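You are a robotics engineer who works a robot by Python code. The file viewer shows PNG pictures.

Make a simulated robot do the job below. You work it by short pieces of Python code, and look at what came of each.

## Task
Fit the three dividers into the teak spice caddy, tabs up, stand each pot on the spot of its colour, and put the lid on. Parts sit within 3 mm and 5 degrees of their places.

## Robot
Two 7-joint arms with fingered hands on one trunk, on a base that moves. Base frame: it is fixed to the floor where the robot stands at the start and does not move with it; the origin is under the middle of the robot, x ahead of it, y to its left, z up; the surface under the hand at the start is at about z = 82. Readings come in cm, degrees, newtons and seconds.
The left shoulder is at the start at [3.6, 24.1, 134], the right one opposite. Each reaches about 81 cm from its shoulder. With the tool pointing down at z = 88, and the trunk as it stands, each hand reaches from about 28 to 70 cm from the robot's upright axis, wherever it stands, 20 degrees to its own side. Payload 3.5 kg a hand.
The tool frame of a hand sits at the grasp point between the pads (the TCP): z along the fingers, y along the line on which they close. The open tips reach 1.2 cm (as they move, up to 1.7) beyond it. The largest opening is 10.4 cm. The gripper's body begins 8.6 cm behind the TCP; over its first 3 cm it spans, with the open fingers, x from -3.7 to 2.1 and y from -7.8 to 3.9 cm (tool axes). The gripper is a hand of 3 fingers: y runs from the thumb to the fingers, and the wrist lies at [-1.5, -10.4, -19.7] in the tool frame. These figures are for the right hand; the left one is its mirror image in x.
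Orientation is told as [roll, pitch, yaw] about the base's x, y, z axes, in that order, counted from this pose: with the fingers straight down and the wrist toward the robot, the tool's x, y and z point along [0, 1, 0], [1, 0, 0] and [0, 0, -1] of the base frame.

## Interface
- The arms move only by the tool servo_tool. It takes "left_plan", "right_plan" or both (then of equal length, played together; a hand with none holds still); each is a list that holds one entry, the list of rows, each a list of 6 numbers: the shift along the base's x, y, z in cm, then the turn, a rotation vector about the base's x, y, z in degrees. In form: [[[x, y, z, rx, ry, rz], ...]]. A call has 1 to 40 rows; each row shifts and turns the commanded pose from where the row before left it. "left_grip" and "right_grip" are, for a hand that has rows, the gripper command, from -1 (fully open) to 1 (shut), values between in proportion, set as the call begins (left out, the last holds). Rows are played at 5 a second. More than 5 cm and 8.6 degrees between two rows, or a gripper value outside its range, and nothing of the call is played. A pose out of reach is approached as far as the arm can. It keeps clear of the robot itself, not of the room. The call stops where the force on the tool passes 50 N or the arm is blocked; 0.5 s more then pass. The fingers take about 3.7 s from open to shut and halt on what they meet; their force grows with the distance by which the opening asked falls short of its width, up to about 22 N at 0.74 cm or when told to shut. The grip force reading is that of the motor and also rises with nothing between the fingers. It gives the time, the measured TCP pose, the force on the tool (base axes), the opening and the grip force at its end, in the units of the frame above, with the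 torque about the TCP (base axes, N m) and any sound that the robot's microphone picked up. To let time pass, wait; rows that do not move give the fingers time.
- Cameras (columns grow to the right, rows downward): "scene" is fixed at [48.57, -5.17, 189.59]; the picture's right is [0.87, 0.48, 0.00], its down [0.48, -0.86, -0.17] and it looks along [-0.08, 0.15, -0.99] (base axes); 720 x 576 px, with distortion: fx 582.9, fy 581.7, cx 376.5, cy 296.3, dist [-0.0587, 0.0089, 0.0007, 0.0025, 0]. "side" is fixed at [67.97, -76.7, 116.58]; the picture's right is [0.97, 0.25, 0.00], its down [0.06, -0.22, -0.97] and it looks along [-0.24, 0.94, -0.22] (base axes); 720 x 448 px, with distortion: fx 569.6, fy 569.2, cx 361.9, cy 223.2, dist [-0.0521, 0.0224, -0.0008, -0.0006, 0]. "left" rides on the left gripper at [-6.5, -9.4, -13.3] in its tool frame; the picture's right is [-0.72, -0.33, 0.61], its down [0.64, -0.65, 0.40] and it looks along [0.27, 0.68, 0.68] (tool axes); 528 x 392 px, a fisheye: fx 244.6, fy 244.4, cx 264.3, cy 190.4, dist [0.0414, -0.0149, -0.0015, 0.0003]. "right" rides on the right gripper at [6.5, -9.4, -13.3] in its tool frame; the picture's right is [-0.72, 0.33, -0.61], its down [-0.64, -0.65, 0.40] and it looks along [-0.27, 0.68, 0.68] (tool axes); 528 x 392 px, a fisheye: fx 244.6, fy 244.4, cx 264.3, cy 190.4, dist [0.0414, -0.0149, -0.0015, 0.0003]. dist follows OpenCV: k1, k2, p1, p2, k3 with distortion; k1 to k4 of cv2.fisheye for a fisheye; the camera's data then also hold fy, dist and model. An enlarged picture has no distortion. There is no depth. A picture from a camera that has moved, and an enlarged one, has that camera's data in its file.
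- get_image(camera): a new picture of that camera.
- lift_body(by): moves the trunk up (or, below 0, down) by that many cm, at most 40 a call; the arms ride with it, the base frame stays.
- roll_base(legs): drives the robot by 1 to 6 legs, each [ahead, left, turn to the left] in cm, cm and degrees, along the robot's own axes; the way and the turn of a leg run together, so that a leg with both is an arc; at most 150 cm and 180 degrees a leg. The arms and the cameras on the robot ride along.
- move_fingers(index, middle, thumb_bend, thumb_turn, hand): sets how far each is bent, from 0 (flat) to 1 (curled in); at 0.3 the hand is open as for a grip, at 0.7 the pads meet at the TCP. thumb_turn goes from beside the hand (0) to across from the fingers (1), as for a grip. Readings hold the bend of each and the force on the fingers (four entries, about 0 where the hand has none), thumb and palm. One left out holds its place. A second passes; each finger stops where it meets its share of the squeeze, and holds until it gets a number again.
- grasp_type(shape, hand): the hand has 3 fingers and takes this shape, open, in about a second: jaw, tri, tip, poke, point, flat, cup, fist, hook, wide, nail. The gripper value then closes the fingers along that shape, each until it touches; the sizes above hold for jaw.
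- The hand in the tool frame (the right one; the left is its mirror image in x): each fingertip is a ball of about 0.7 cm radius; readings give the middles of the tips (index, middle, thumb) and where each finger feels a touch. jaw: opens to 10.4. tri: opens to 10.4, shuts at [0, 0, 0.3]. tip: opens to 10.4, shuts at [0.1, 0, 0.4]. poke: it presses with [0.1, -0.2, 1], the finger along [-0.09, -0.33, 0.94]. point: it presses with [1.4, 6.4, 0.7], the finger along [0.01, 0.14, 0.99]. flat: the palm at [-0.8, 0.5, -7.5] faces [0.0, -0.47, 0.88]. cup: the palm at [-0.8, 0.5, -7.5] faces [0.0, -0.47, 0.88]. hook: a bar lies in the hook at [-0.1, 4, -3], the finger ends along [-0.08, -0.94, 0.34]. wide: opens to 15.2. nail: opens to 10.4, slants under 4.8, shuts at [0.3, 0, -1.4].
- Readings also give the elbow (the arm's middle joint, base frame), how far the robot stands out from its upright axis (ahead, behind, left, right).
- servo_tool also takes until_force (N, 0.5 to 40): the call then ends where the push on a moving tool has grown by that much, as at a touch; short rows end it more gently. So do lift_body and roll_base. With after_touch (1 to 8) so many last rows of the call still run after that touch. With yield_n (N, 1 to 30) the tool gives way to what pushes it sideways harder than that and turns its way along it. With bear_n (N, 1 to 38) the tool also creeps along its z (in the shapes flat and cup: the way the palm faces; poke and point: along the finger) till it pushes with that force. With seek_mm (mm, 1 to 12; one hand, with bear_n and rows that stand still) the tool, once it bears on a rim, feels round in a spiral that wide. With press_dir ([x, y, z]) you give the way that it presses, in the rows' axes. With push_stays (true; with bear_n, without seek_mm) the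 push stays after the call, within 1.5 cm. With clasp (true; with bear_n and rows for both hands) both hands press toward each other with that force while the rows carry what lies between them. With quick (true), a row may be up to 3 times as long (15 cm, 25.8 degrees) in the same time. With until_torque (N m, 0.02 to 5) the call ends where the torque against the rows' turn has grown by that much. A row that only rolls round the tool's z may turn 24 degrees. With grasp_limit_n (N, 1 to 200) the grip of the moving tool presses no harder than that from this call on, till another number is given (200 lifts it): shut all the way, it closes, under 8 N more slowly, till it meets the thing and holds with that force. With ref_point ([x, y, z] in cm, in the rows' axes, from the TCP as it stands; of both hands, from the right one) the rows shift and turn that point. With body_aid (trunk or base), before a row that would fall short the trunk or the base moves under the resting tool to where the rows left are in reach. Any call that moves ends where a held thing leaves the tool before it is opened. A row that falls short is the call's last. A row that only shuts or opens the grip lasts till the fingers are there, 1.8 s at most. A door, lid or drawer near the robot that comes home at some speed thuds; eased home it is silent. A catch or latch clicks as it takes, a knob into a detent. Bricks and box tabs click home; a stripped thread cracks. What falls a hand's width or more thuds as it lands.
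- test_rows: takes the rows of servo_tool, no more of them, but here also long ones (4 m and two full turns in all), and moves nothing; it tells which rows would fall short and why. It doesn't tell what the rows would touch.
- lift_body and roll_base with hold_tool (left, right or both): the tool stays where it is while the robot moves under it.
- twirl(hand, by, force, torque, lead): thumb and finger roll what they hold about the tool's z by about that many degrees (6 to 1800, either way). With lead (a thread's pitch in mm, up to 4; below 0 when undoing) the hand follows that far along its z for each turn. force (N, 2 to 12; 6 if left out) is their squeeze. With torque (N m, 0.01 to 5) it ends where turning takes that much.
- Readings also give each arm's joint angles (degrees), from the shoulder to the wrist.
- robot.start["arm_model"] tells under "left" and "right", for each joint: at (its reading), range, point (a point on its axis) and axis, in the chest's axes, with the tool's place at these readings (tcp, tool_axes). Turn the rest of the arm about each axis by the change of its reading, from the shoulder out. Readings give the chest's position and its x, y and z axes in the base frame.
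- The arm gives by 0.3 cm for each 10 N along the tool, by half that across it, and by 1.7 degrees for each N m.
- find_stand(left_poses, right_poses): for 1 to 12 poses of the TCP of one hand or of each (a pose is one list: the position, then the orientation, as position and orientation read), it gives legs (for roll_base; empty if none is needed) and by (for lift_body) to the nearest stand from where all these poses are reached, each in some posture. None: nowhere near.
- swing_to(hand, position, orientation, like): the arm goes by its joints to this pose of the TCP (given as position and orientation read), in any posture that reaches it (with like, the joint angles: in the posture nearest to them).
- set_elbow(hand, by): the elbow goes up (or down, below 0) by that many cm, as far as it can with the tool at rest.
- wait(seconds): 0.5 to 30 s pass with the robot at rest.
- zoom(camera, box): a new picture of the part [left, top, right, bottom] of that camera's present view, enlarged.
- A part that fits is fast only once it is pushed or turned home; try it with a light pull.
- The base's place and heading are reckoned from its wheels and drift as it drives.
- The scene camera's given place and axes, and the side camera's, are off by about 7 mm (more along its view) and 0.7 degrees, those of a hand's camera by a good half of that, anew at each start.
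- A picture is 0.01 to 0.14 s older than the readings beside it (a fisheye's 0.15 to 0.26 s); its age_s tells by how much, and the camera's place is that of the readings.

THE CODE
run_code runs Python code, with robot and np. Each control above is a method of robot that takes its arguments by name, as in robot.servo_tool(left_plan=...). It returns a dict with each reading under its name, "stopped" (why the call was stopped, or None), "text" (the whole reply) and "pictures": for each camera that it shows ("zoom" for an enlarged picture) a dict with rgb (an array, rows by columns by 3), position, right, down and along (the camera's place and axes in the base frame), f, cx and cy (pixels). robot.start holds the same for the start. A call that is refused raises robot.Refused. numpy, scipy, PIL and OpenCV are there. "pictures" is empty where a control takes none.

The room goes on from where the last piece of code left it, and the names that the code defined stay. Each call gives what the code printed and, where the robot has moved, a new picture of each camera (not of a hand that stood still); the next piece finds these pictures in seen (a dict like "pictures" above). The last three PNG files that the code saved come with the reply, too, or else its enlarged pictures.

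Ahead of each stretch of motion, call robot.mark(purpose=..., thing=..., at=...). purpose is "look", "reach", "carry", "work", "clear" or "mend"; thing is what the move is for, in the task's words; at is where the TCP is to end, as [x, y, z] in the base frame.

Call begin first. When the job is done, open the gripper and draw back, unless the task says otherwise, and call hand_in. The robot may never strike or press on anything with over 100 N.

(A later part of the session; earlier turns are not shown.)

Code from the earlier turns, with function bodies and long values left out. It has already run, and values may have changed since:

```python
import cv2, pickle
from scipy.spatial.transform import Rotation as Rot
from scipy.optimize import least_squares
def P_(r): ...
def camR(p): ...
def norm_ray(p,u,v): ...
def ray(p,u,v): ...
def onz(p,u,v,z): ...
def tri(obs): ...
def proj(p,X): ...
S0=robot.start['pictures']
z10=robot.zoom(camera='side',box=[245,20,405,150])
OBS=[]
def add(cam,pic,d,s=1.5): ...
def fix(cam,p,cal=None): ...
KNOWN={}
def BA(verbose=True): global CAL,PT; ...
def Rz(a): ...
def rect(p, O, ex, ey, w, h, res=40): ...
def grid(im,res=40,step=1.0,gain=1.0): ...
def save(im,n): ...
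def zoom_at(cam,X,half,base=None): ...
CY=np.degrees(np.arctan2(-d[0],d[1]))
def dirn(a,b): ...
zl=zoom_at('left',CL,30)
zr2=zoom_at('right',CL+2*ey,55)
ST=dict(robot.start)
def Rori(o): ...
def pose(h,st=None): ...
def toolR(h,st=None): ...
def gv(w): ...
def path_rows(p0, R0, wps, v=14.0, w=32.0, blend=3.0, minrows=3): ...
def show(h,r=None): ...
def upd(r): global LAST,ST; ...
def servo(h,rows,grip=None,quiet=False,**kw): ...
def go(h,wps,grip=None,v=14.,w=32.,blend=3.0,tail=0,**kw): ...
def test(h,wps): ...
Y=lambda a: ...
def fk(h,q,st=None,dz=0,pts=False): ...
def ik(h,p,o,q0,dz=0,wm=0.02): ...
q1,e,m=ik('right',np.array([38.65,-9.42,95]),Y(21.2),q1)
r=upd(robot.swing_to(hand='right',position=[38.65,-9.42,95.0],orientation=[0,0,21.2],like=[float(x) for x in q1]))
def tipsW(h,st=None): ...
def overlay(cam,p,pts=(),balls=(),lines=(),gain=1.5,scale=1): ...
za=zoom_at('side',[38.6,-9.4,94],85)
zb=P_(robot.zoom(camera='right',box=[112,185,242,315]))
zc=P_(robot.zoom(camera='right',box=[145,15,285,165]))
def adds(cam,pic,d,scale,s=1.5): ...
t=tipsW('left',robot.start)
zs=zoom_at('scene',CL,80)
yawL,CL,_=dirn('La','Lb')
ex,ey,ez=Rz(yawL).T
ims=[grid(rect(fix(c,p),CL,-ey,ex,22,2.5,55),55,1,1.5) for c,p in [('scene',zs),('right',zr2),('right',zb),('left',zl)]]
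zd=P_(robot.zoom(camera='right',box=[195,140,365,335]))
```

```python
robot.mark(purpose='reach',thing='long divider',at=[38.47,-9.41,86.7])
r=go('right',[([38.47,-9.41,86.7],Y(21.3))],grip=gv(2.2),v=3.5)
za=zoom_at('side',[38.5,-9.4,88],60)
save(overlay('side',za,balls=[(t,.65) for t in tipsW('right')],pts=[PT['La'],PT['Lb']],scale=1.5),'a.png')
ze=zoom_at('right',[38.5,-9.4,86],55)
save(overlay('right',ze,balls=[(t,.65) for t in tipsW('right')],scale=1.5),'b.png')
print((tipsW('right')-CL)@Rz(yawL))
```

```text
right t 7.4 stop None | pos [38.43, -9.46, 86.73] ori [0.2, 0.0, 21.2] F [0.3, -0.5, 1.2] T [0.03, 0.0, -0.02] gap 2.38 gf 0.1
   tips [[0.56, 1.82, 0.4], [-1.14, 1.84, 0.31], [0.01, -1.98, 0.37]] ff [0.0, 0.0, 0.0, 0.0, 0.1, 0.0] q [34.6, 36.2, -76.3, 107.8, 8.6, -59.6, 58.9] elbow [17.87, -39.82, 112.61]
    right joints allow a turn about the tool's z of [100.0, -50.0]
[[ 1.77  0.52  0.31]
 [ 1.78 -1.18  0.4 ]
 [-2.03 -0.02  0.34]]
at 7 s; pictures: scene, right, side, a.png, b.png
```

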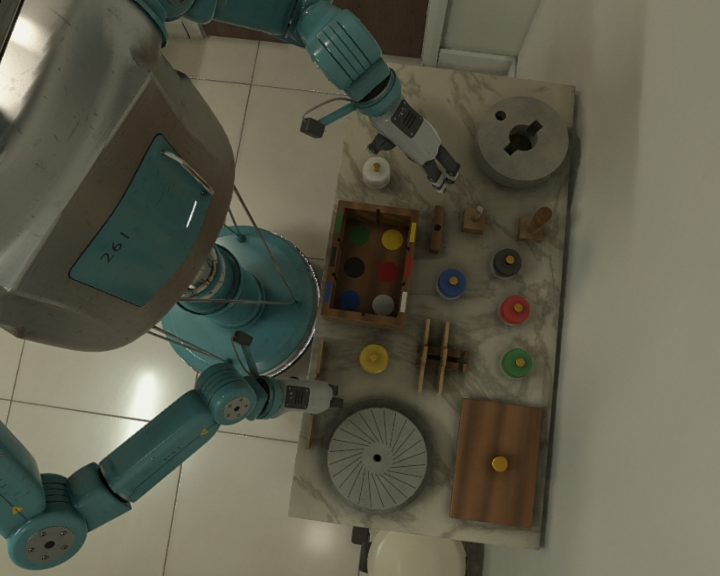

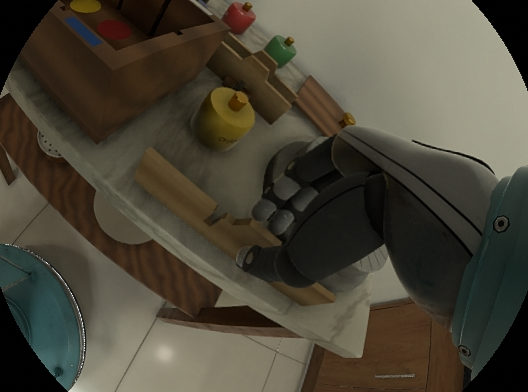

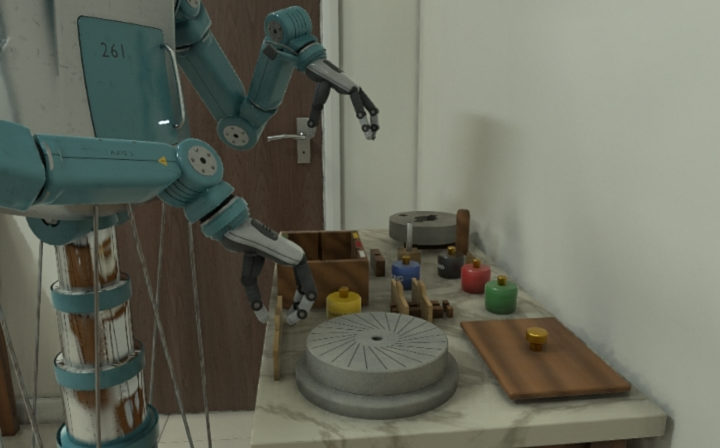

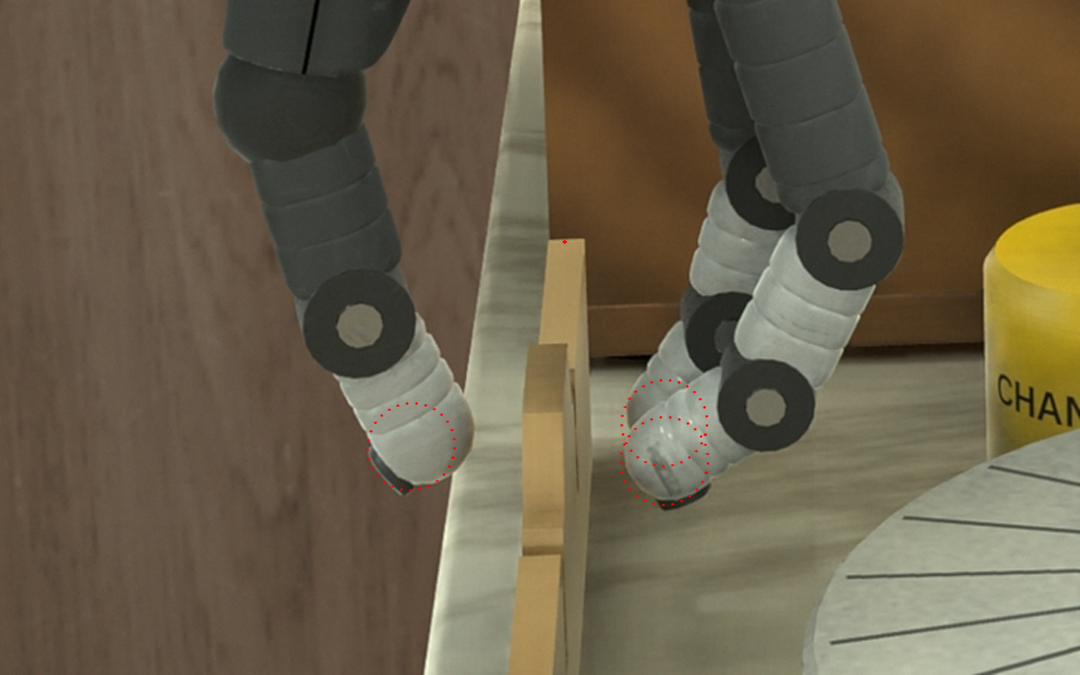

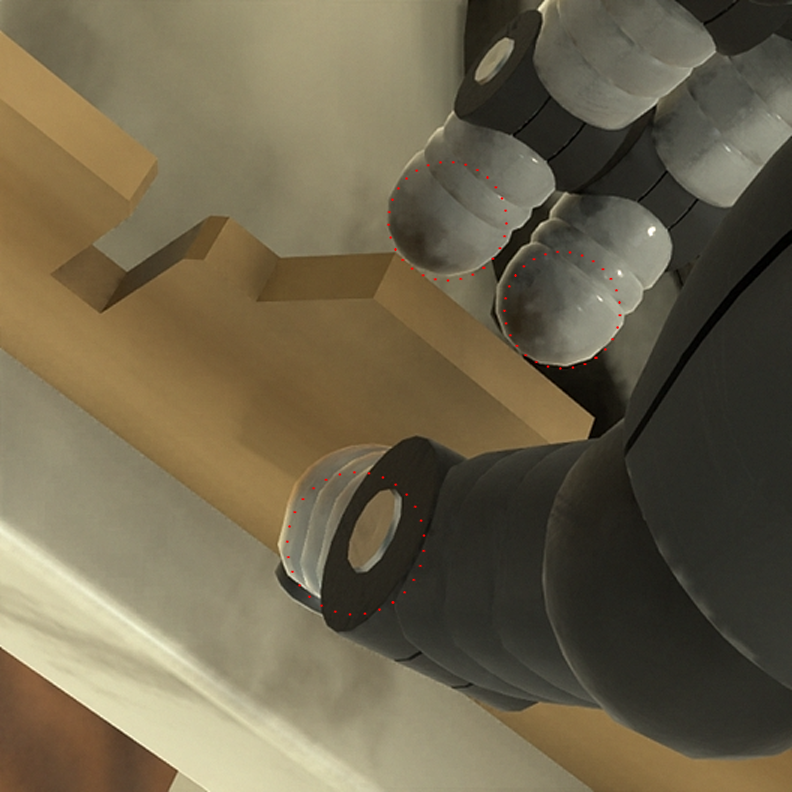

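```python
zf=P_(robot.zoom(camera='right',box=[125,135,255,265]));zg=P_(robot.zoom(camera='right',box=[185,5,325,145]));zh=P_(robot.zoom(camera='right',box=[270,245,350,325]))
r=servo('right',[[0.]*6]*7,grip=1)
za=zoom_at('side',[38.5,-9.4,86],70)
save(overlay('side',za,balls=[(t,.65) for t in tipsW('right')],pts=[PT['La'],PT['Lb']],scale=1.5),'a.png')
save(np.hstack([overlay('right',z,pts=list(PT.values()),scale=1.5) for z in (zf,zg)]),'b.png')
save(overlay('right',zh,pts=list(PT.values()),scale=1.5),'c.png')
```

```text
right t 10.2 stop None | pos [38.42, -9.45, 86.73] ori [0.3, 0.0, 21.2] F [0.0, -0.8, 0.7] T [0.03, 0.01, -0.01] gap 0.23 gf 22.0
   tips [[0.45, 0.66, 0.36], [-0.99, 0.74, 0.32], [-0.08, -0.77, 0.2]] ff [14.5, 7.1, 0.0, 0.1, 21.5, 0.0] q [34.6, 36.2, -76.3, 107.9, 8.6, -59.6, 58.9] elbow [17.87, -39.82, 112.61]
    right_mean force [0.05, 0.0, -0.09]
    right_touch [[0.38, 0.31, 0.32], [-1.03, 0.3, 0.27], [-0.1, -0.28, 0.23]]
    right joints allow a turn about the tool's z of [100.0, -50.0]
at 10 s; pictures: scene, right, side, a.png, b.png, c.png
```

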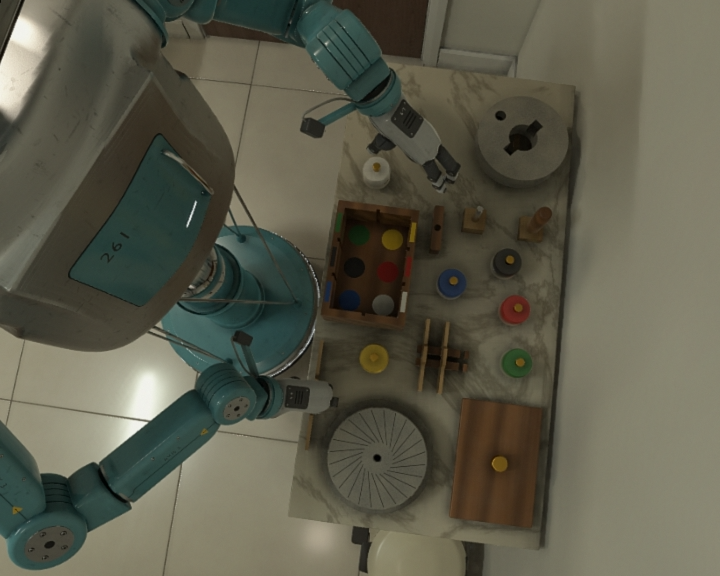

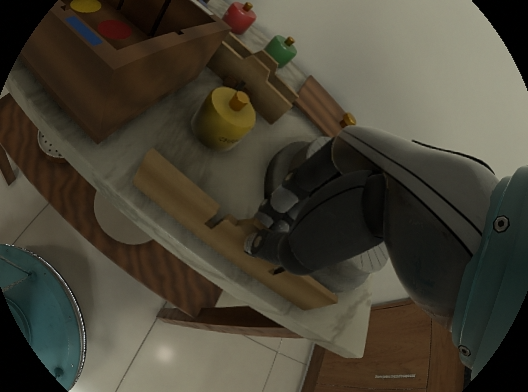

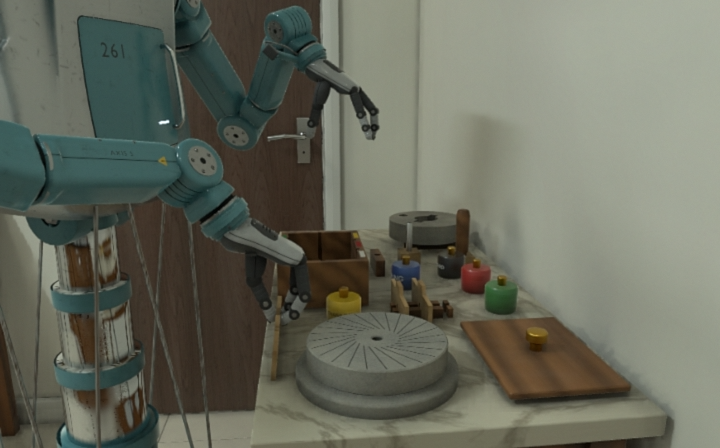

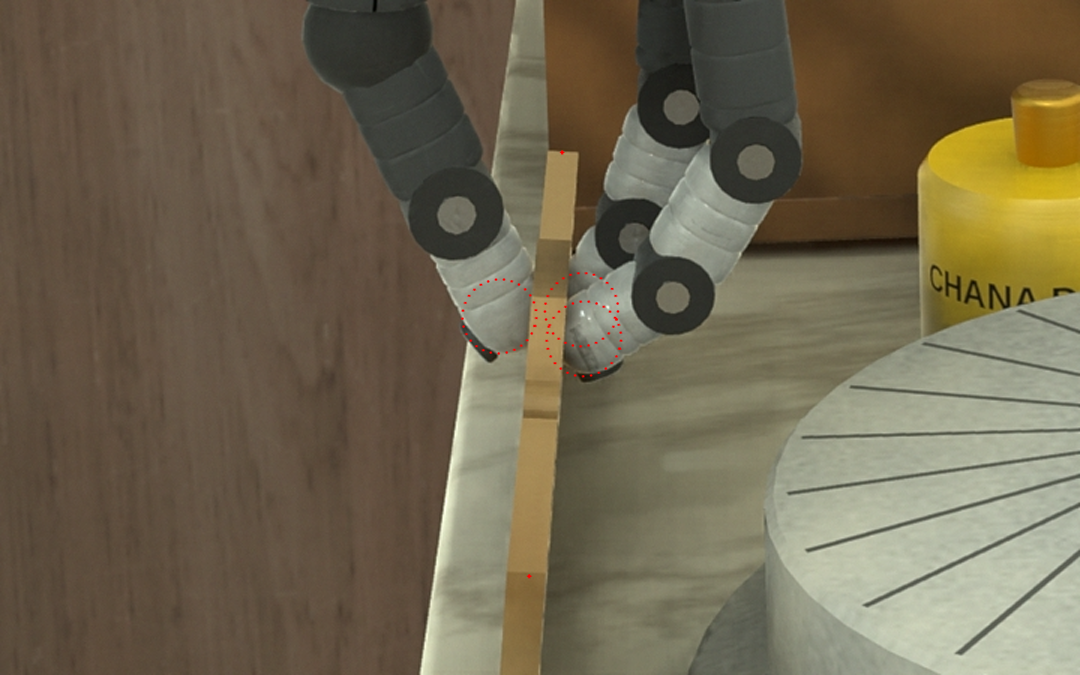

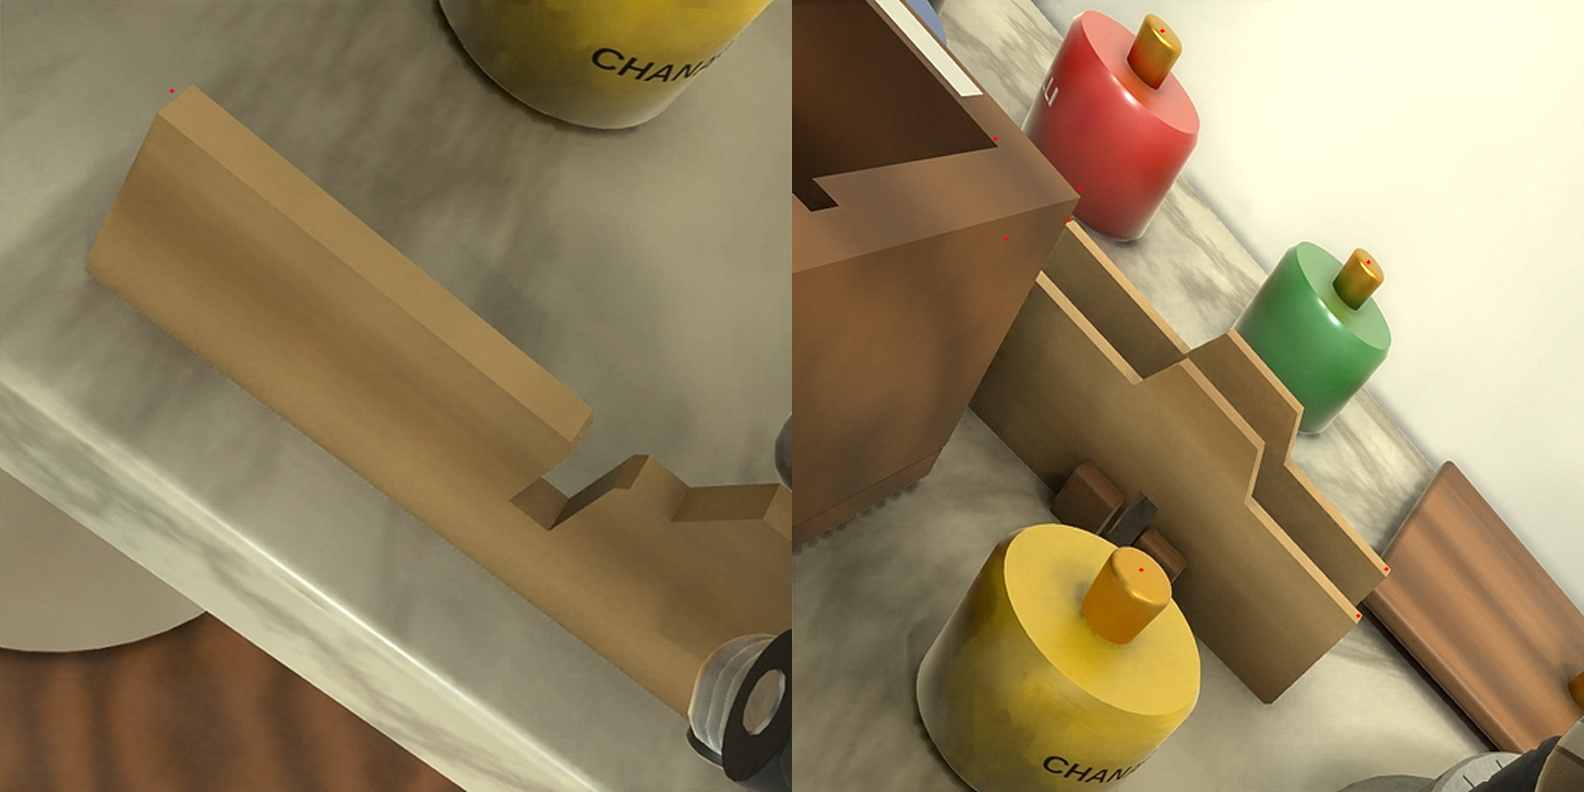

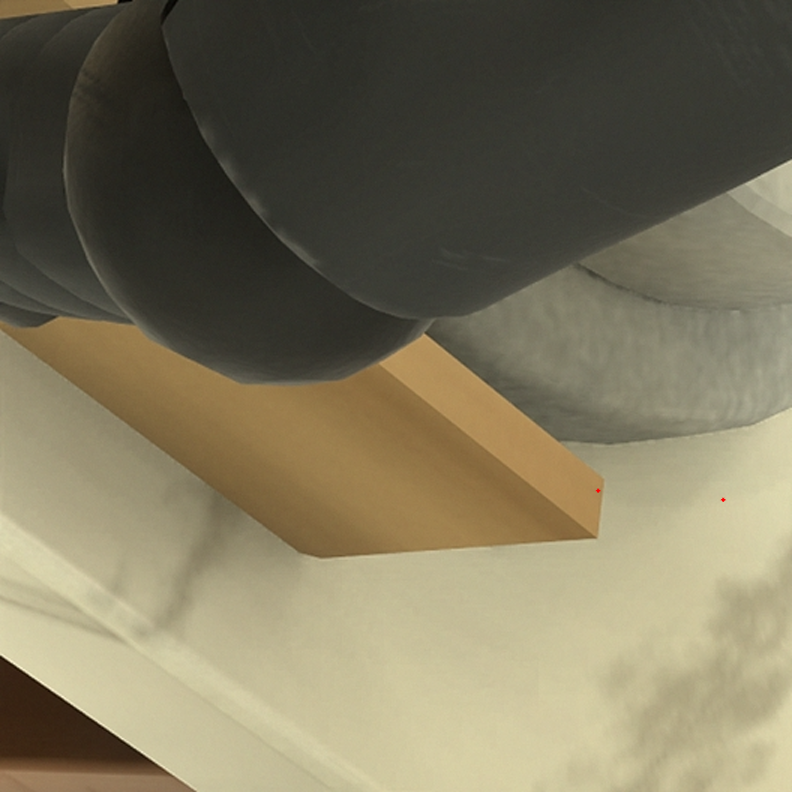

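```python
adds('right',zf,dict(La=(177,99.5)),1.5,1.0)
adds('right',zg,{k:(u-792,v) for k,(u,v) in dict(kR=(1163,33),kG=(1368,263.5),kY=(1141,574),cC=(1081,196),iC=(997,147),d2b=(1386.5,573),d1b=(1358,620)).items()},1.5,1.0)
adds('right',zh,dict(Lb=(601,508)),1.5,2.0)
BA(False)
def prism(poly,t):
    # polygon (y,z) counter-clockwise seen from +x; returns edges (A,B,n1,n2)
    E=[];n=len(poly);N=[]
    for i in range(n):
        a,b=np.array(poly[i]),np.array(poly[(i+1)%n]);d=(b-a)/np.linalg.norm(b-a);N.append(np.array([0,d[1],-d[0]]))
    for i in range(n):
        a,b=poly[i],poly[(i+1)%n]
        for s in(1,-1): E.append((np.array([s*t,*a]),np.array([s*t,*b]),np.array([s,0,0.]),N[i]))
        E.append((np.array([-t,*a]),np.array([t,*a]),N[i-1],N[i]))
    return E
DH=3.95
def long_poly(L=9.6,H=DH):
    h=[(L-.12,0),(L,.2),(L,H),(3.57,H),(3.49,H-.2),(3.49,H/2),(2.81,H/2),(2.81,H-.2),(2.73,H),(2,H),(1.4,H+1.35)]
    return h+[(-y,z) for y,z in h[::-1]]
def short_poly(L=6.41,H=DH):
    h=[(.34,H/2),(.34,.2),(.42,0),(L-.12,0),(L,.2),(L,H),(2,H),(1.4,H+1.35)]
    return h+[(-y,z) for y,z in h[::-1]]
def segdist(o,X,A,B):
    # distance between segments o->X[i] and points along A->B
    best=np.full(len(X),1e9);D=X-o;L2=(D*D).sum(1)
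    for P in np.linspace(A,B,8):
        s=np.clip(D@(P-o)/L2,0,1);best=np.minimum(best,np.linalg.norm(o+D*s[:,None]-P,axis=1))
    return best
def hand_caps(h):
    m=np.array([1,1,1]) if h=='right' else np.array([-1,1,1]);p=pose(h)[0];R=toolR(h);W=lambda x:p+R@(np.array(x)*m)
    t=np.array(ST[h+'_fingertips'])*m
    C=[(t[2],t[2]+[0,-.8,-2],1.15),(t[2]+[0,-.8,-2],[0,-3.2,-5.2],1.35),([0,-3.2,-5.2],[0,-3.3,-10],1.9),([-.7,3,-8.5],[-1,-6,-13],3.3),([-1,-6,-13],[-1.5,-10.4,-19.7],4.8)]
    for k,x in((0,1.2),(1,-1.4)):
        C+=[(t[k],t[k]+[0,1.4,-.8],1.05),(t[k]+[0,1.4,-.8],[x,t[k][1]+2.8,-3.3],1.2),([x,t[k][1]+2.8,-3.3],[x,3,-8],1.2)]
    return [(W(a),W(b),r) for a,b,r in C]
def self_occ(poly,t,oc,Xl):
    # oc camera in object frame
    from matplotlib.path import Path
    return None
def inpoly(poly,yz):
    c=np.array(poly,np.float32)*100
    return np.array([cv2.pointPolygonTest(c,(float(a*100),float(b*100)),True)>1.5 for a,b in yz])
def samples(model,q,R,t,caps,step=.15,occ=None):
    oc=(q['position']-t)@R;Xs=[];Ds=[]
    for A,B,n1,n2 in model['E']:
        L=np.linalg.norm(B-A)
        if L<.3: continue
        v=oc-(A+B)/2;v/=np.linalg.norm(v);c1,c2=v@n1,v@n2
        if max(c1,c2)<0.02: continue
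        if 0<min(c1,c2)<0.025: continue
        s=np.linspace(.1/L,1-.1/L,max(3,int(L/step)))
        Xs.append(A+s[:,None]*(B-A));Ds.append(np.tile((B-A)/L,(len(s),1)))
    X=np.vstack(Xs);D=np.vstack(Ds);Xw=X@R.T+t
    uv=proj(q,Xw);H,W=q['rgb'].shape[:2];ok=(uv[:,0]>8)&(uv[:,0]<W-8)&(uv[:,1]>8)&(uv[:,1]<H-8)
    for A,B,r in caps: ok&=segdist(q['position'],Xw,A,B)>r
    if 'poly' in model:
        V=oc-X;V/=np.linalg.norm(V,axis=1)[:,None]
        for s in (.1,.3,.6,1,1.5,2.2,3,4,5):
            Pp=X+V*s;i=np.where(ok&(np.abs(Pp[:,0])<.285))[0]
            if len(i): ok[i[inpoly(model['poly'],Pp[i,1:])]]=False
    if occ is not None: ok&=~occ(q['position'],Xw)
    return X[ok],D[ok]
def find_edges(q,Xw,Dw,rng,thr=1.2):
    uv=proj(q,Xw);tn=proj(q,Xw+.01*Dw)-uv;tn/=np.linalg.norm(tn,axis=1)[:,None];n=np.c_[-tn[:,1],tn[:,0]]
    ppc=q['f']/((Xw-q['position'])@q['along'])
    K=int(max(3,np.ceil(rng*ppc.max())));s=np.arange(-K-1,K+1.01,.5)
    im=cv2.GaussianBlur(q['rgb'].astype(np.float32),(0,0),.9);pr=0
    for a in(-2,-1,0,1,2):
        g=(uv[:,None]+s[None,:,None]*n[:,None]+a*tn[:,None]).astype(np.float32)
        pr=pr+cv2.remap(im,g[...,0],g[...,1],cv2.INTER_LINEAR,borderMode=cv2.BORDER_REPLICATE)/5
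    G=np.linalg.norm(pr[:,2:]-pr[:,:-2],axis=2);s=s[1:-1]
    pk=np.zeros_like(G);pk[:,1:-1]=G[:,1:-1]*((G[:,1:-1]>=G[:,2:])&(G[:,1:-1]>=G[:,:-2]))
    rr=np.maximum(rng*ppc,2.5)[:,None]
    j=np.clip(np.argmax(np.sqrt(pk)*(pk>thr)*np.exp(-.5*(s[None]/rr)**2)*(np.abs(s[None])<=rr),1),1,len(s)-2);i=np.arange(len(j))
    a,b,c=G[i,j-1],G[i,j],G[i,j+1];off=s[j]+.5*np.clip(.5*(a-c)/np.minimum(a-2*b+c,-1e-6),-1,1)
    return uv+off[:,None]*n,n,(pk[i,j]>thr)&(np.abs(off)<=rr[:,0]),ppc
def fit(model,pics,R,t,caps=(),rngs=(.3,.2,.12,.08,.05),prior=(5,5,5,1,1,1),occ=None,wts=None,out=None):
    R0,t0=R.copy(),np.array(t,float);x=np.zeros(6)
    PR=lambda x:(R0@Rot.from_rotvec(x[:3],degrees=True).as_matrix(),t0+R0@x[3:])
    for rng in rngs:
        R,t=PR(x);M=[]
        for k,q in enumerate(pics):
            X,D=samples(model,q,R,t,caps,occ=occ)
            if len(X)==0: continue
            e,n,ok,ppc=find_edges(q,X@R.T+t,D@R.T,rng);M.append((q,X[ok],e[ok],n[ok],ppc[ok]/(wts[k] if wts else 1)))
        def res(x):
            R,t=PR(x);return np.concatenate([((proj(q,X@R.T+t)-e)*n).sum(1)/ppc/.02 for q,X,e,n,ppc in M if len(X)]+[x/np.array(prior)])
        s=least_squares(res,x,loss='cauchy',f_scale=max(1,rng/.06));x=s.x
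    R,t=PR(x)
    print('fit med err mm',[(len(X),round(float(np.median(np.abs(((proj(q,X@R.T+t)-e)*n).sum(1)/ppc))*10),2)) for q,X,e,n,ppc in M if len(X)])
    if out:
        ims=[]
        for q,X,e,n,ppc in M:
            im=np.clip(q['rgb']*1.6,0,255).astype(np.uint8)
            for uv in proj(q,X@R.T+t): cv2.circle(im,tuple(int(a*16) for a in uv),12,(255,0,0),-1,cv2.LINE_AA,4)
            ims.append(cv2.copyMakeBorder(im,0,580-im.shape[0],0,720-im.shape[1],cv2.BORDER_CONSTANT))
        if len(ims)%2: ims.append(ims[0]*0)
        save(np.vstack([np.hstack(ims[i:i+2]) for i in range(0,len(ims),2)]),out)
    return R,t
LONG=dict(E=prism(long_poly(),.3),poly=long_poly());SHORT=dict(E=prism(short_poly(),.3),poly=short_poly())
def zoom_pts(cam,X,m=8):
    base=S0[cam] if cam in('scene','side') else robot.get_image(camera=cam)['pictures'][cam]
    uv=proj(fix(cam,base),X);H,W=base['rgb'].shape[:2]
    lo=np.maximum(uv.min(0)-m,0);hi=np.minimum(uv.max(0)+m,[W,H])
    return fix(cam,robot.zoom(camera=cam,box=[int(lo[0]),int(lo[1]),int(hi[0]),int(hi[1])]))
def bbox(R,t,y0,y1,z0=0,z1=5.3,x=.5): return np.array([[a,b,c] for a in(-x,x) for b in(y0,y1) for c in(z0,z1)])@R.T+t
yawL,CL,_=dirn('La','Lb');print(yawL,CL,_)
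R,t=Rz(yawL)@Rot.from_euler('y',2,degrees=True).as_matrix(),CL-[0.15,0.05,DH]
pics=[zoom_pts('side',bbox(R,t,-9.6,9.6)),zoom_pts('scene',bbox(R,t,-9.6,9.6)),zoom_pts('right',bbox(R,t,0,9.6)),zoom_pts('right',bbox(R,t,-9.6,0))]
RL,tL=fit(LONG,pics,R,t,hand_caps('right'),out='f.png')
def eul(R): return Rot.from_matrix(R).as_euler('ZYX',degrees=True)
print(eul(RL),tL)
```

```text
rms 0.6578079467052739
  big side cA [3.32 0.24]
  big side cD [-0.36  2.  ]
  big right cC [ 0.15 -1.82]
  big left cC [-2.66 -0.21]
  big right iC [0.23 1.85]
  big right d2b [-0.36  1.86]
  big right d1b [0.17 2.31]
scene [ 0.38 -0.    0.64  0.18 -0.28  0.12] [0.18 0.19 0.13 0.33 0.33 0.15]
side [-0.03 -0.36  0.18  0.22  0.33  0.38] [0.09 0.12 0.1  0.18 0.14 0.16]
right [-0.19 -0.04 -0.21 -0.34  0.24  0.42] [0.09 0.09 0.09 0.1  0.08 0.07]
left [ 0.2   0.12 -0.18 -0.06  0.12 -0.62] [0.14 0.12 0.12 0.12 0.14 0.09]
21.18735129386688 [38.41 -9.44 86.  ] 19.31261303927051
fit med err mm [(283, 0.16), (104, 0.09), (261, 0.08), (163, 0.1)]
[21.17  6.44  0.17] [38.06 -9.72 82.1 ]
at 10 s; pictures: f.png
```

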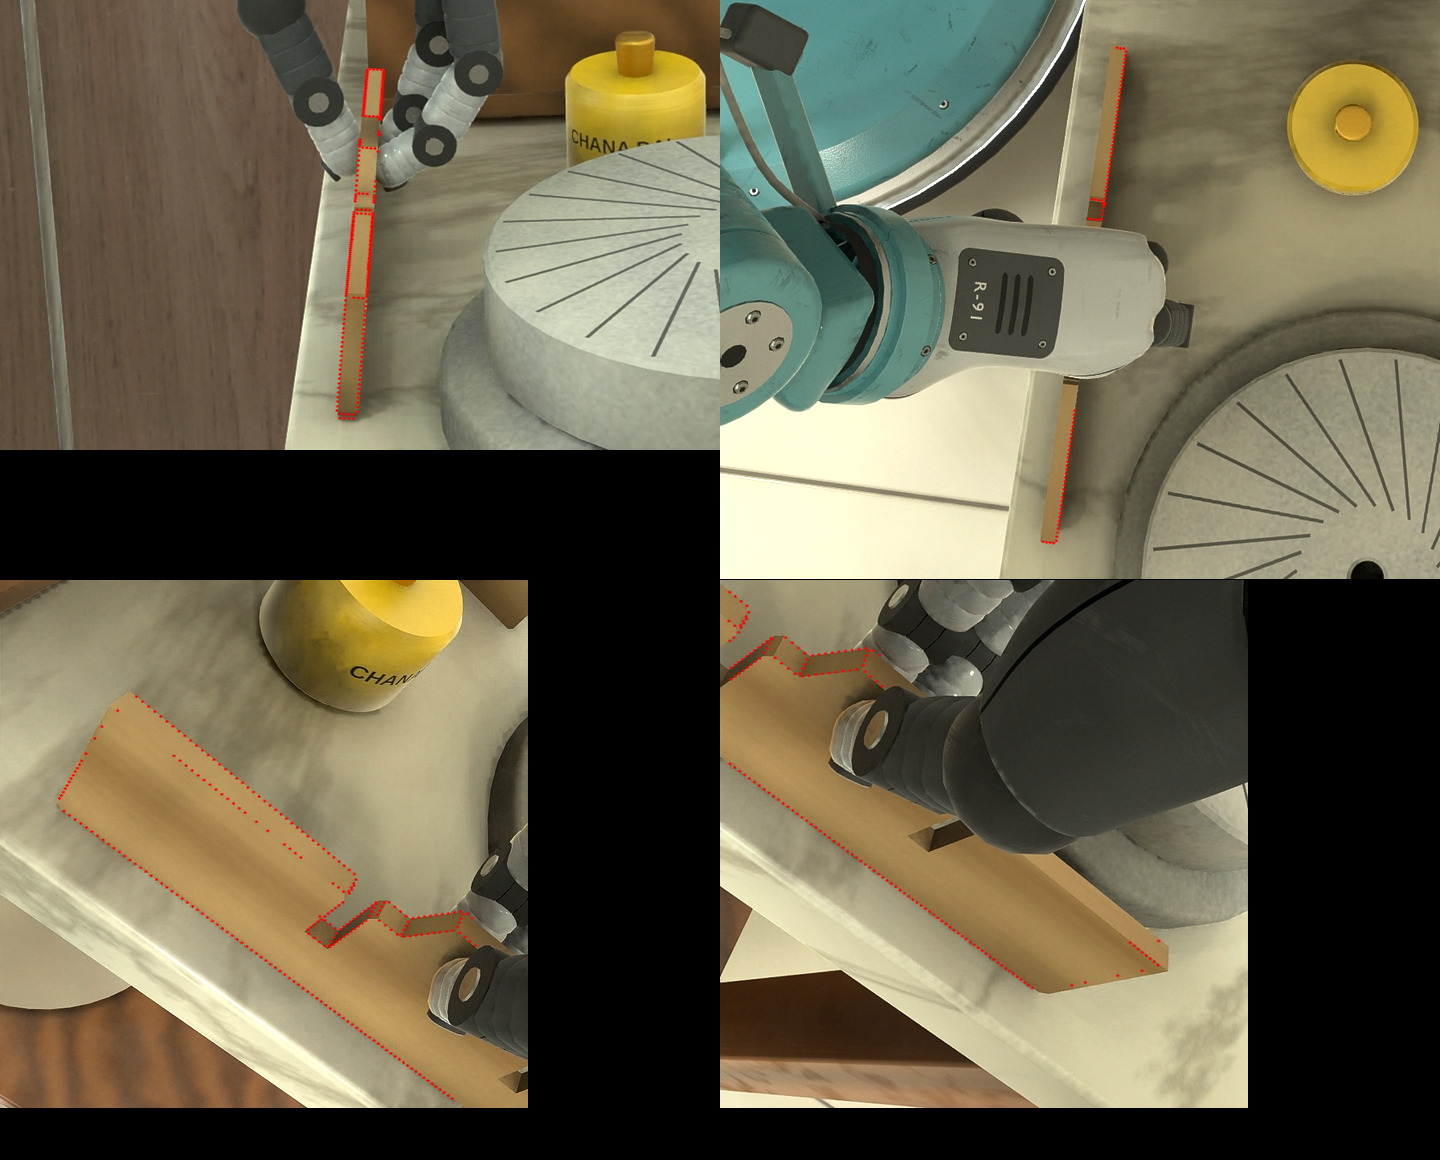

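```python
LONG=dict(E=prism(long_poly(9.64),.3),poly=long_poly(9.64))
def caddy_model(a=7.3,b=10.48,ia=6.0,ib=9.18,g=.345,gd=.5,gy=3.15):
    up=np.array([0,0,1.]);E=[]
    def loop(P):
        for i in range(len(P)): E.append((np.array([*P[i],0.]),np.array([*P[(i+1)%len(P)],0.]),up,up))
    loop([(a,b),(-a,b),(-a,-b),(a,-b)])
    q=[(ia,gy-g),(ia+gd,gy-g),(ia+gd,gy+g),(ia,gy+g),(ia,ib),(g,ib),(g,ib+gd)]
    h=q+[(-x,y) for x,y in q[::-1]];loop(h+[(-x,-y) for x,y in h])
    return dict(E=E)
CADDY=caddy_model()
CC=np.mean([PT[k] for k in ['cA','cB','cC','cD','iA','iC']],0)
def cbox(x0=-7.5,x1=7.5,y0=-10.7,y1=10.7,z0=0,z1=0): return np.array([[a,b,c] for a in(x0,x1) for b in(y0,y1) for c in(z0,z1)])@Rz(CY).T+CC
cp=[zoom_pts('scene',cbox(y0=0),4),zoom_pts('scene',cbox(y1=0),4),zoom_pts('side',cbox()),zoom_pts('left',cbox(),2)]
RC,tC=fit(CADDY,cp,Rz(CY),CC,prior=(.01,.01,5,1,1,1),rngs=(.2,.12,.08,.05),out='f.png');print(eul(RC),tC,CC)
for p in (cp[:2],cp[3:]):
    a,b=fit(CADDY,p,RC,tC,prior=(.001,.001,5,1,1,.0001),rngs=(.12,.08,.05));print(eul(a),b)
CC=tC;CY=eul(RC)[0];EX,EY,EZ=Rz(CY).T
def tcp_for(h,Ro,to,Rt,tt):
    p,R=pose(h);D=Rt@Ro.T
    return tt+D@(p-to),Rot.from_matrix(D)*R
pT,RT=tcp_for('right',RL,tL,Rz(CY),CC+[0,0,1.0]);print(pT,RT.as_euler('xyz',degrees=True))
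p0,R0=pose('right')
WP=[(p0+[0,0,2],R0),(np.r_[p0[:2],pT[2]+1.0],RT),(pT+[0,-3,1.0],RT),(pT,RT)]
print(robot.test_rows(right_plan=[path_rows(p0,R0,WP,v=10,blend=2.5)])['text'])
```

```text
fit med err mm [(498, 0.08), (500, 0.05), (738, 0.12), (855, 0.66)]
[20.45  0.15 -0.  ] [36.28 15.43 89.92] [36.3  15.45 89.92]
fit med err mm [(499, 0.08), (500, 0.05)]
[20.45  0.15 -0.  ] [36.28 15.42 89.92]
fit med err mm [(850, 0.25)]
[20.43  0.15 -0.  ] [36.32 15.45 89.92]
[36.15 15.53 95.57] [ 0.12 -6.44 20.5 ]
every row is in reach
right fingertips at the last pose, as now bent (base frame): [[36.8, 16.1, 95.3], [37.3, 14.8, 95.3], [35.6, 15.1, 95.3]]
at 10 s; pictures: scene, side, f.png
```

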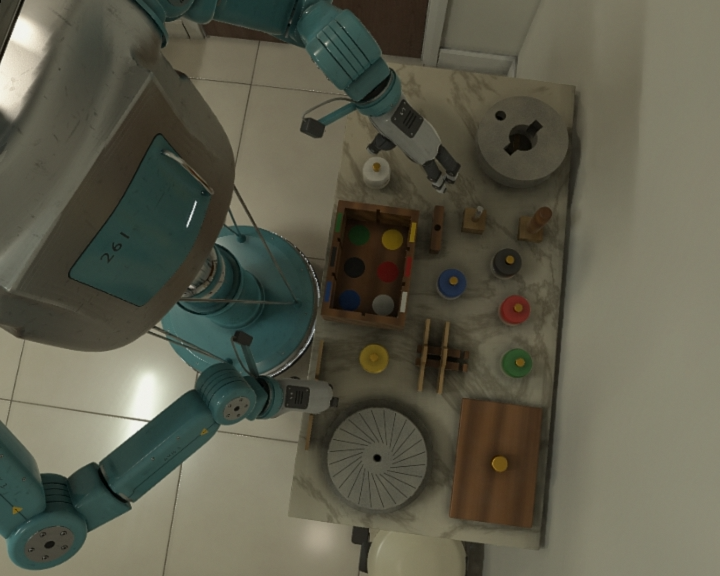

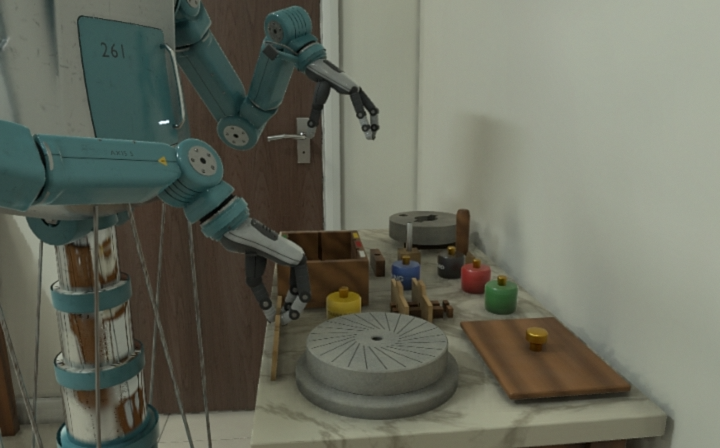

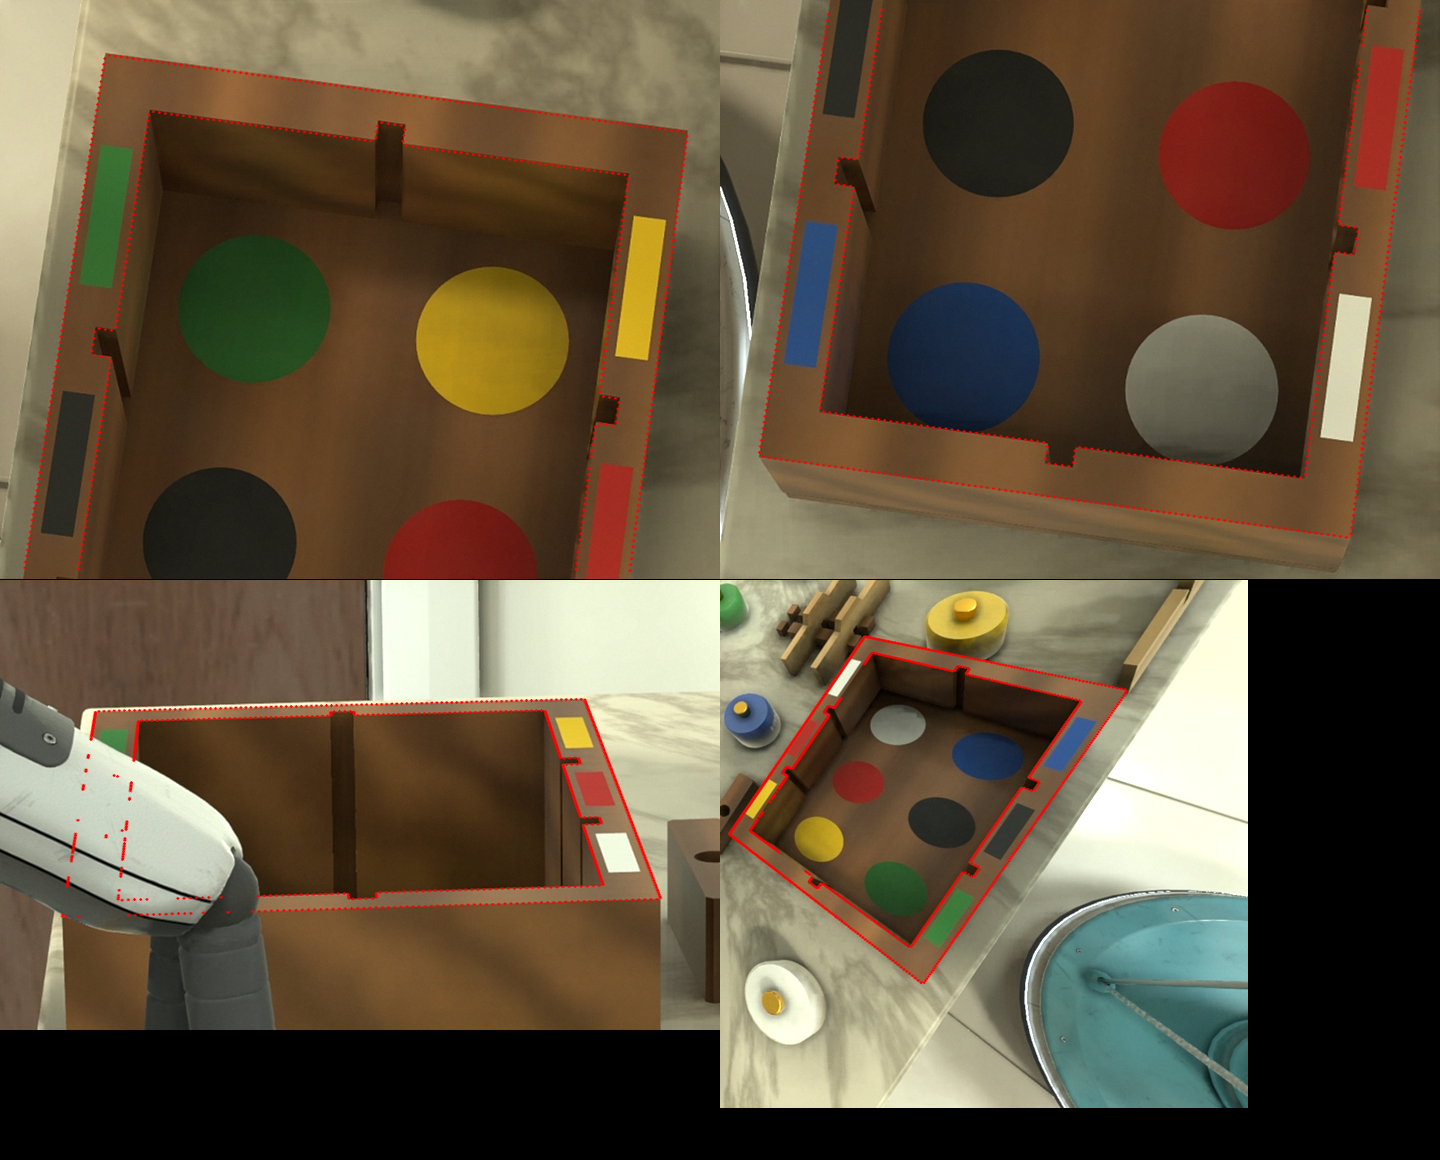

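```python
robot.mark(purpose='carry',thing='long divider',at=[36.15,15.53,88.1])
pG,RG=pose('right')
HOLD=(RG.as_matrix().T@RL,RG.as_matrix().T@(tL-pG))
def held(h):
    p,R=pose(h);R=R.as_matrix();return R@HOLD[0],p+R@HOLD[1]
def sethold(h,Ro,to):
    global HOLD
    p,R=pose(h);R=R.as_matrix();HOLD=(R.T@Ro,R.T@(to-p))
r=go('right',WP,v=10,blend=2.5,tail=2)
OBS[:]=[o for o in OBS if not (o[0]=='side' and o[2]=='cA')]
```

```text
right t 14.9 stop None | pos [36.14, 15.44, 95.6] ori [0.0, -6.6, 20.8] F [0.4, 0.1, 1.3] T [0.0, -0.01, -0.01] gap 0.22 gf 22.2
   tips [[0.45, 0.66, 0.36], [-0.99, 0.74, 0.32], [0.06, -0.81, 0.27]] ff [13.3, 6.6, 0.1, 0.0, 19.9, 0.1] q [46.0, -5.3, -86.9, 91.9, 2.2, -83.1, 71.8] elbow [24.03, -18.36, 112.31]
    right_mean force [0.11, -0.28, 0.0]
    right_touch [[0.34, 0.35, 0.29], [-1.04, 0.11, 0.31], [-0.09, -0.32, 0.24]]
    right joints allow a turn about the tool's z of [20.0, -130.0]
at 15 s; pictures: scene, right, side
```

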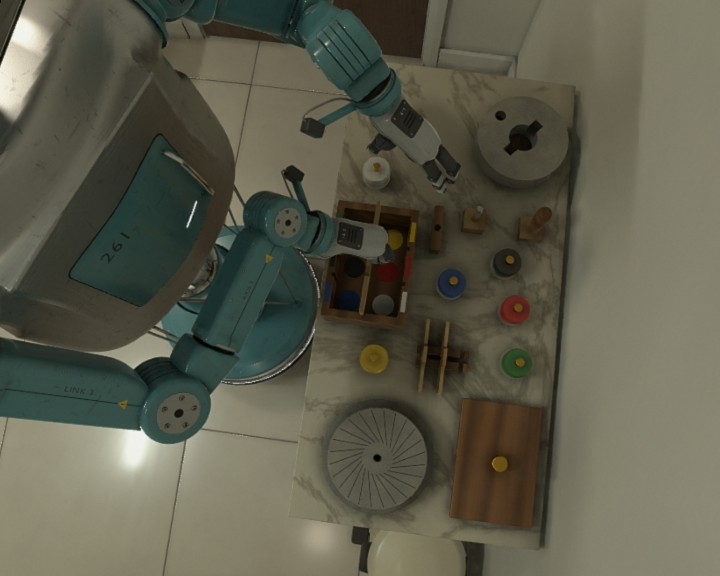

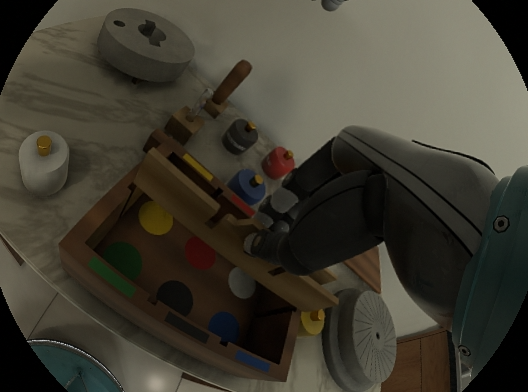

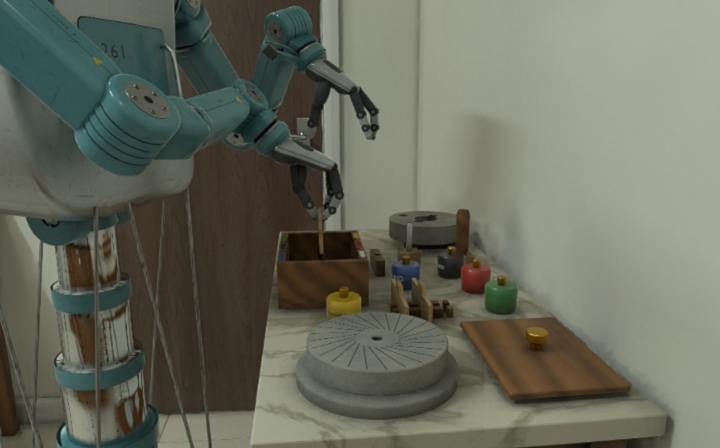

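```python
def recam(q,Rf,tf,Rn,tn):
    D=Rn@Rf.T;q=dict(q);q['position']=tn+D@(q['position']-tf)
    for k in('right','down','along'): q[k]=D@q[k]
    return q
def box_occ(R,t,lo,hi):
    lo,hi=np.array(lo),np.array(hi)
    def f(o,X):
        a=(X-t)@R;d=(o-t)@R-a;d[np.abs(d)<1e-9]=1e-9
        t1,t2=(lo-a)/d,(hi-a)/d;tn,tf=np.minimum(t1,t2).max(1),np.maximum(t1,t2).min(1)
        return (tn<tf)&(tf>0)
    return f
def measure(h,model,L,cams,out='f.png',R=None,t=None,rngs=(.3,.2,.12,.08,.05)):
    if R is None: R,t=held(h)
    caps=hand_caps(h)+hand_caps('left' if h=='right' else 'right');occ=box_occ(R,t,[-.5,-L-.2,-.2],[.5,L+.2,4.2]);pics=[];per={}
    for c in cams:
        cp=[zoom_pts(c,cbox(),3)] if c=='side' else [zoom_pts(c,cbox(y0=0),3),zoom_pts(c,cbox(y1=0),3)]
        pr=(.15,.15,.15,.1,.1,.1) if c in('side','scene') else (.5,.5,.5,.3,.3,.3)
        Rf,tf=fit(CADDY,cp,Rz(CY),CC,caps,prior=pr,rngs=(.25,.15,.08,.05),occ=occ,out='c_'+c+'.png' if c==h else None)
        print(c,'caddy seen',eul(Rf),tf-CC)
        dp=[zoom_pts(c,bbox(R,t,-L,L,-1.5),12)] if c=='side' else [zoom_pts(c,bbox(R,t,0,L,-1.5)),zoom_pts(c,bbox(R,t,-L,0,-1.5))]
        per[c]=[recam(q,Rf,tf,Rz(CY),CC) for q in dp];pics+=per[c]
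    R,t=fit(model,pics,R,t,caps,out=out,rngs=rngs)
    print('object rel caddy: yaw,lean,pitch',eul(Rz(CY).T@R),'pos',(t-CC)@Rz(CY))
    return R,t,per
RL,tL,per=measure('right',LONG,9.64,['side','scene','right','left'])
for cs in (['side','scene'],['right'],['left','right']):
    a,b=fit(LONG,sum([per[c] for c in cs],[]),RL,tL,hand_caps('right'),rngs=(.1,.05));print(cs,eul(Rz(CY).T@a),(b-CC)@Rz(CY))
```

```text
fit med err mm [(875, 0.02)]
side caddy seen [20.48  0.09 -0.02] [-0.04  0.09 -0.02]
fit med err mm [(343, 0.02), (458, 0.03)]
scene caddy seen [20.47  0.16  0.58] [-0.01  0.01 -0.01]
fit med err mm [(470, 0.03), (308, 0.02)]
right caddy seen [20.47  0.12 -0.01] [-0.17  0.07  0.05]
fit med err mm [(435, 0.04), (145, 0.03)]
left caddy seen [20.41  0.04  0.28] [0.03 0.06 0.09]
fit med err mm [(220, 0.11), (110, 0.08), (251, 0.17), (297, 0.12), (229, 0.08), (268, 0.08), (97, 0.15)]
object rel caddy: yaw,lean,pitch [-0.98 -1.07 -0.95] pos [-0.02 -0.13  0.98]
fit med err mm [(228, 0.1), (114, 0.04), (254, 0.05)]
['side', 'scene'] [-0.98 -1.38 -0.9 ] [-0.   -0.08  1.  ]
fit med err mm [(299, 0.05), (230, 0.05)]
['right'] [-1.05 -0.71 -1.07] [-0.02 -0.16  0.97]
fit med err mm [(267, 0.09), (97, 0.15), (298, 0.08), (229, 0.06)]
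['left', 'right'] [-0.97 -0.94 -0.94] [-0.03 -0.14  0.98]
at 15 s; pictures: c_right.png
```

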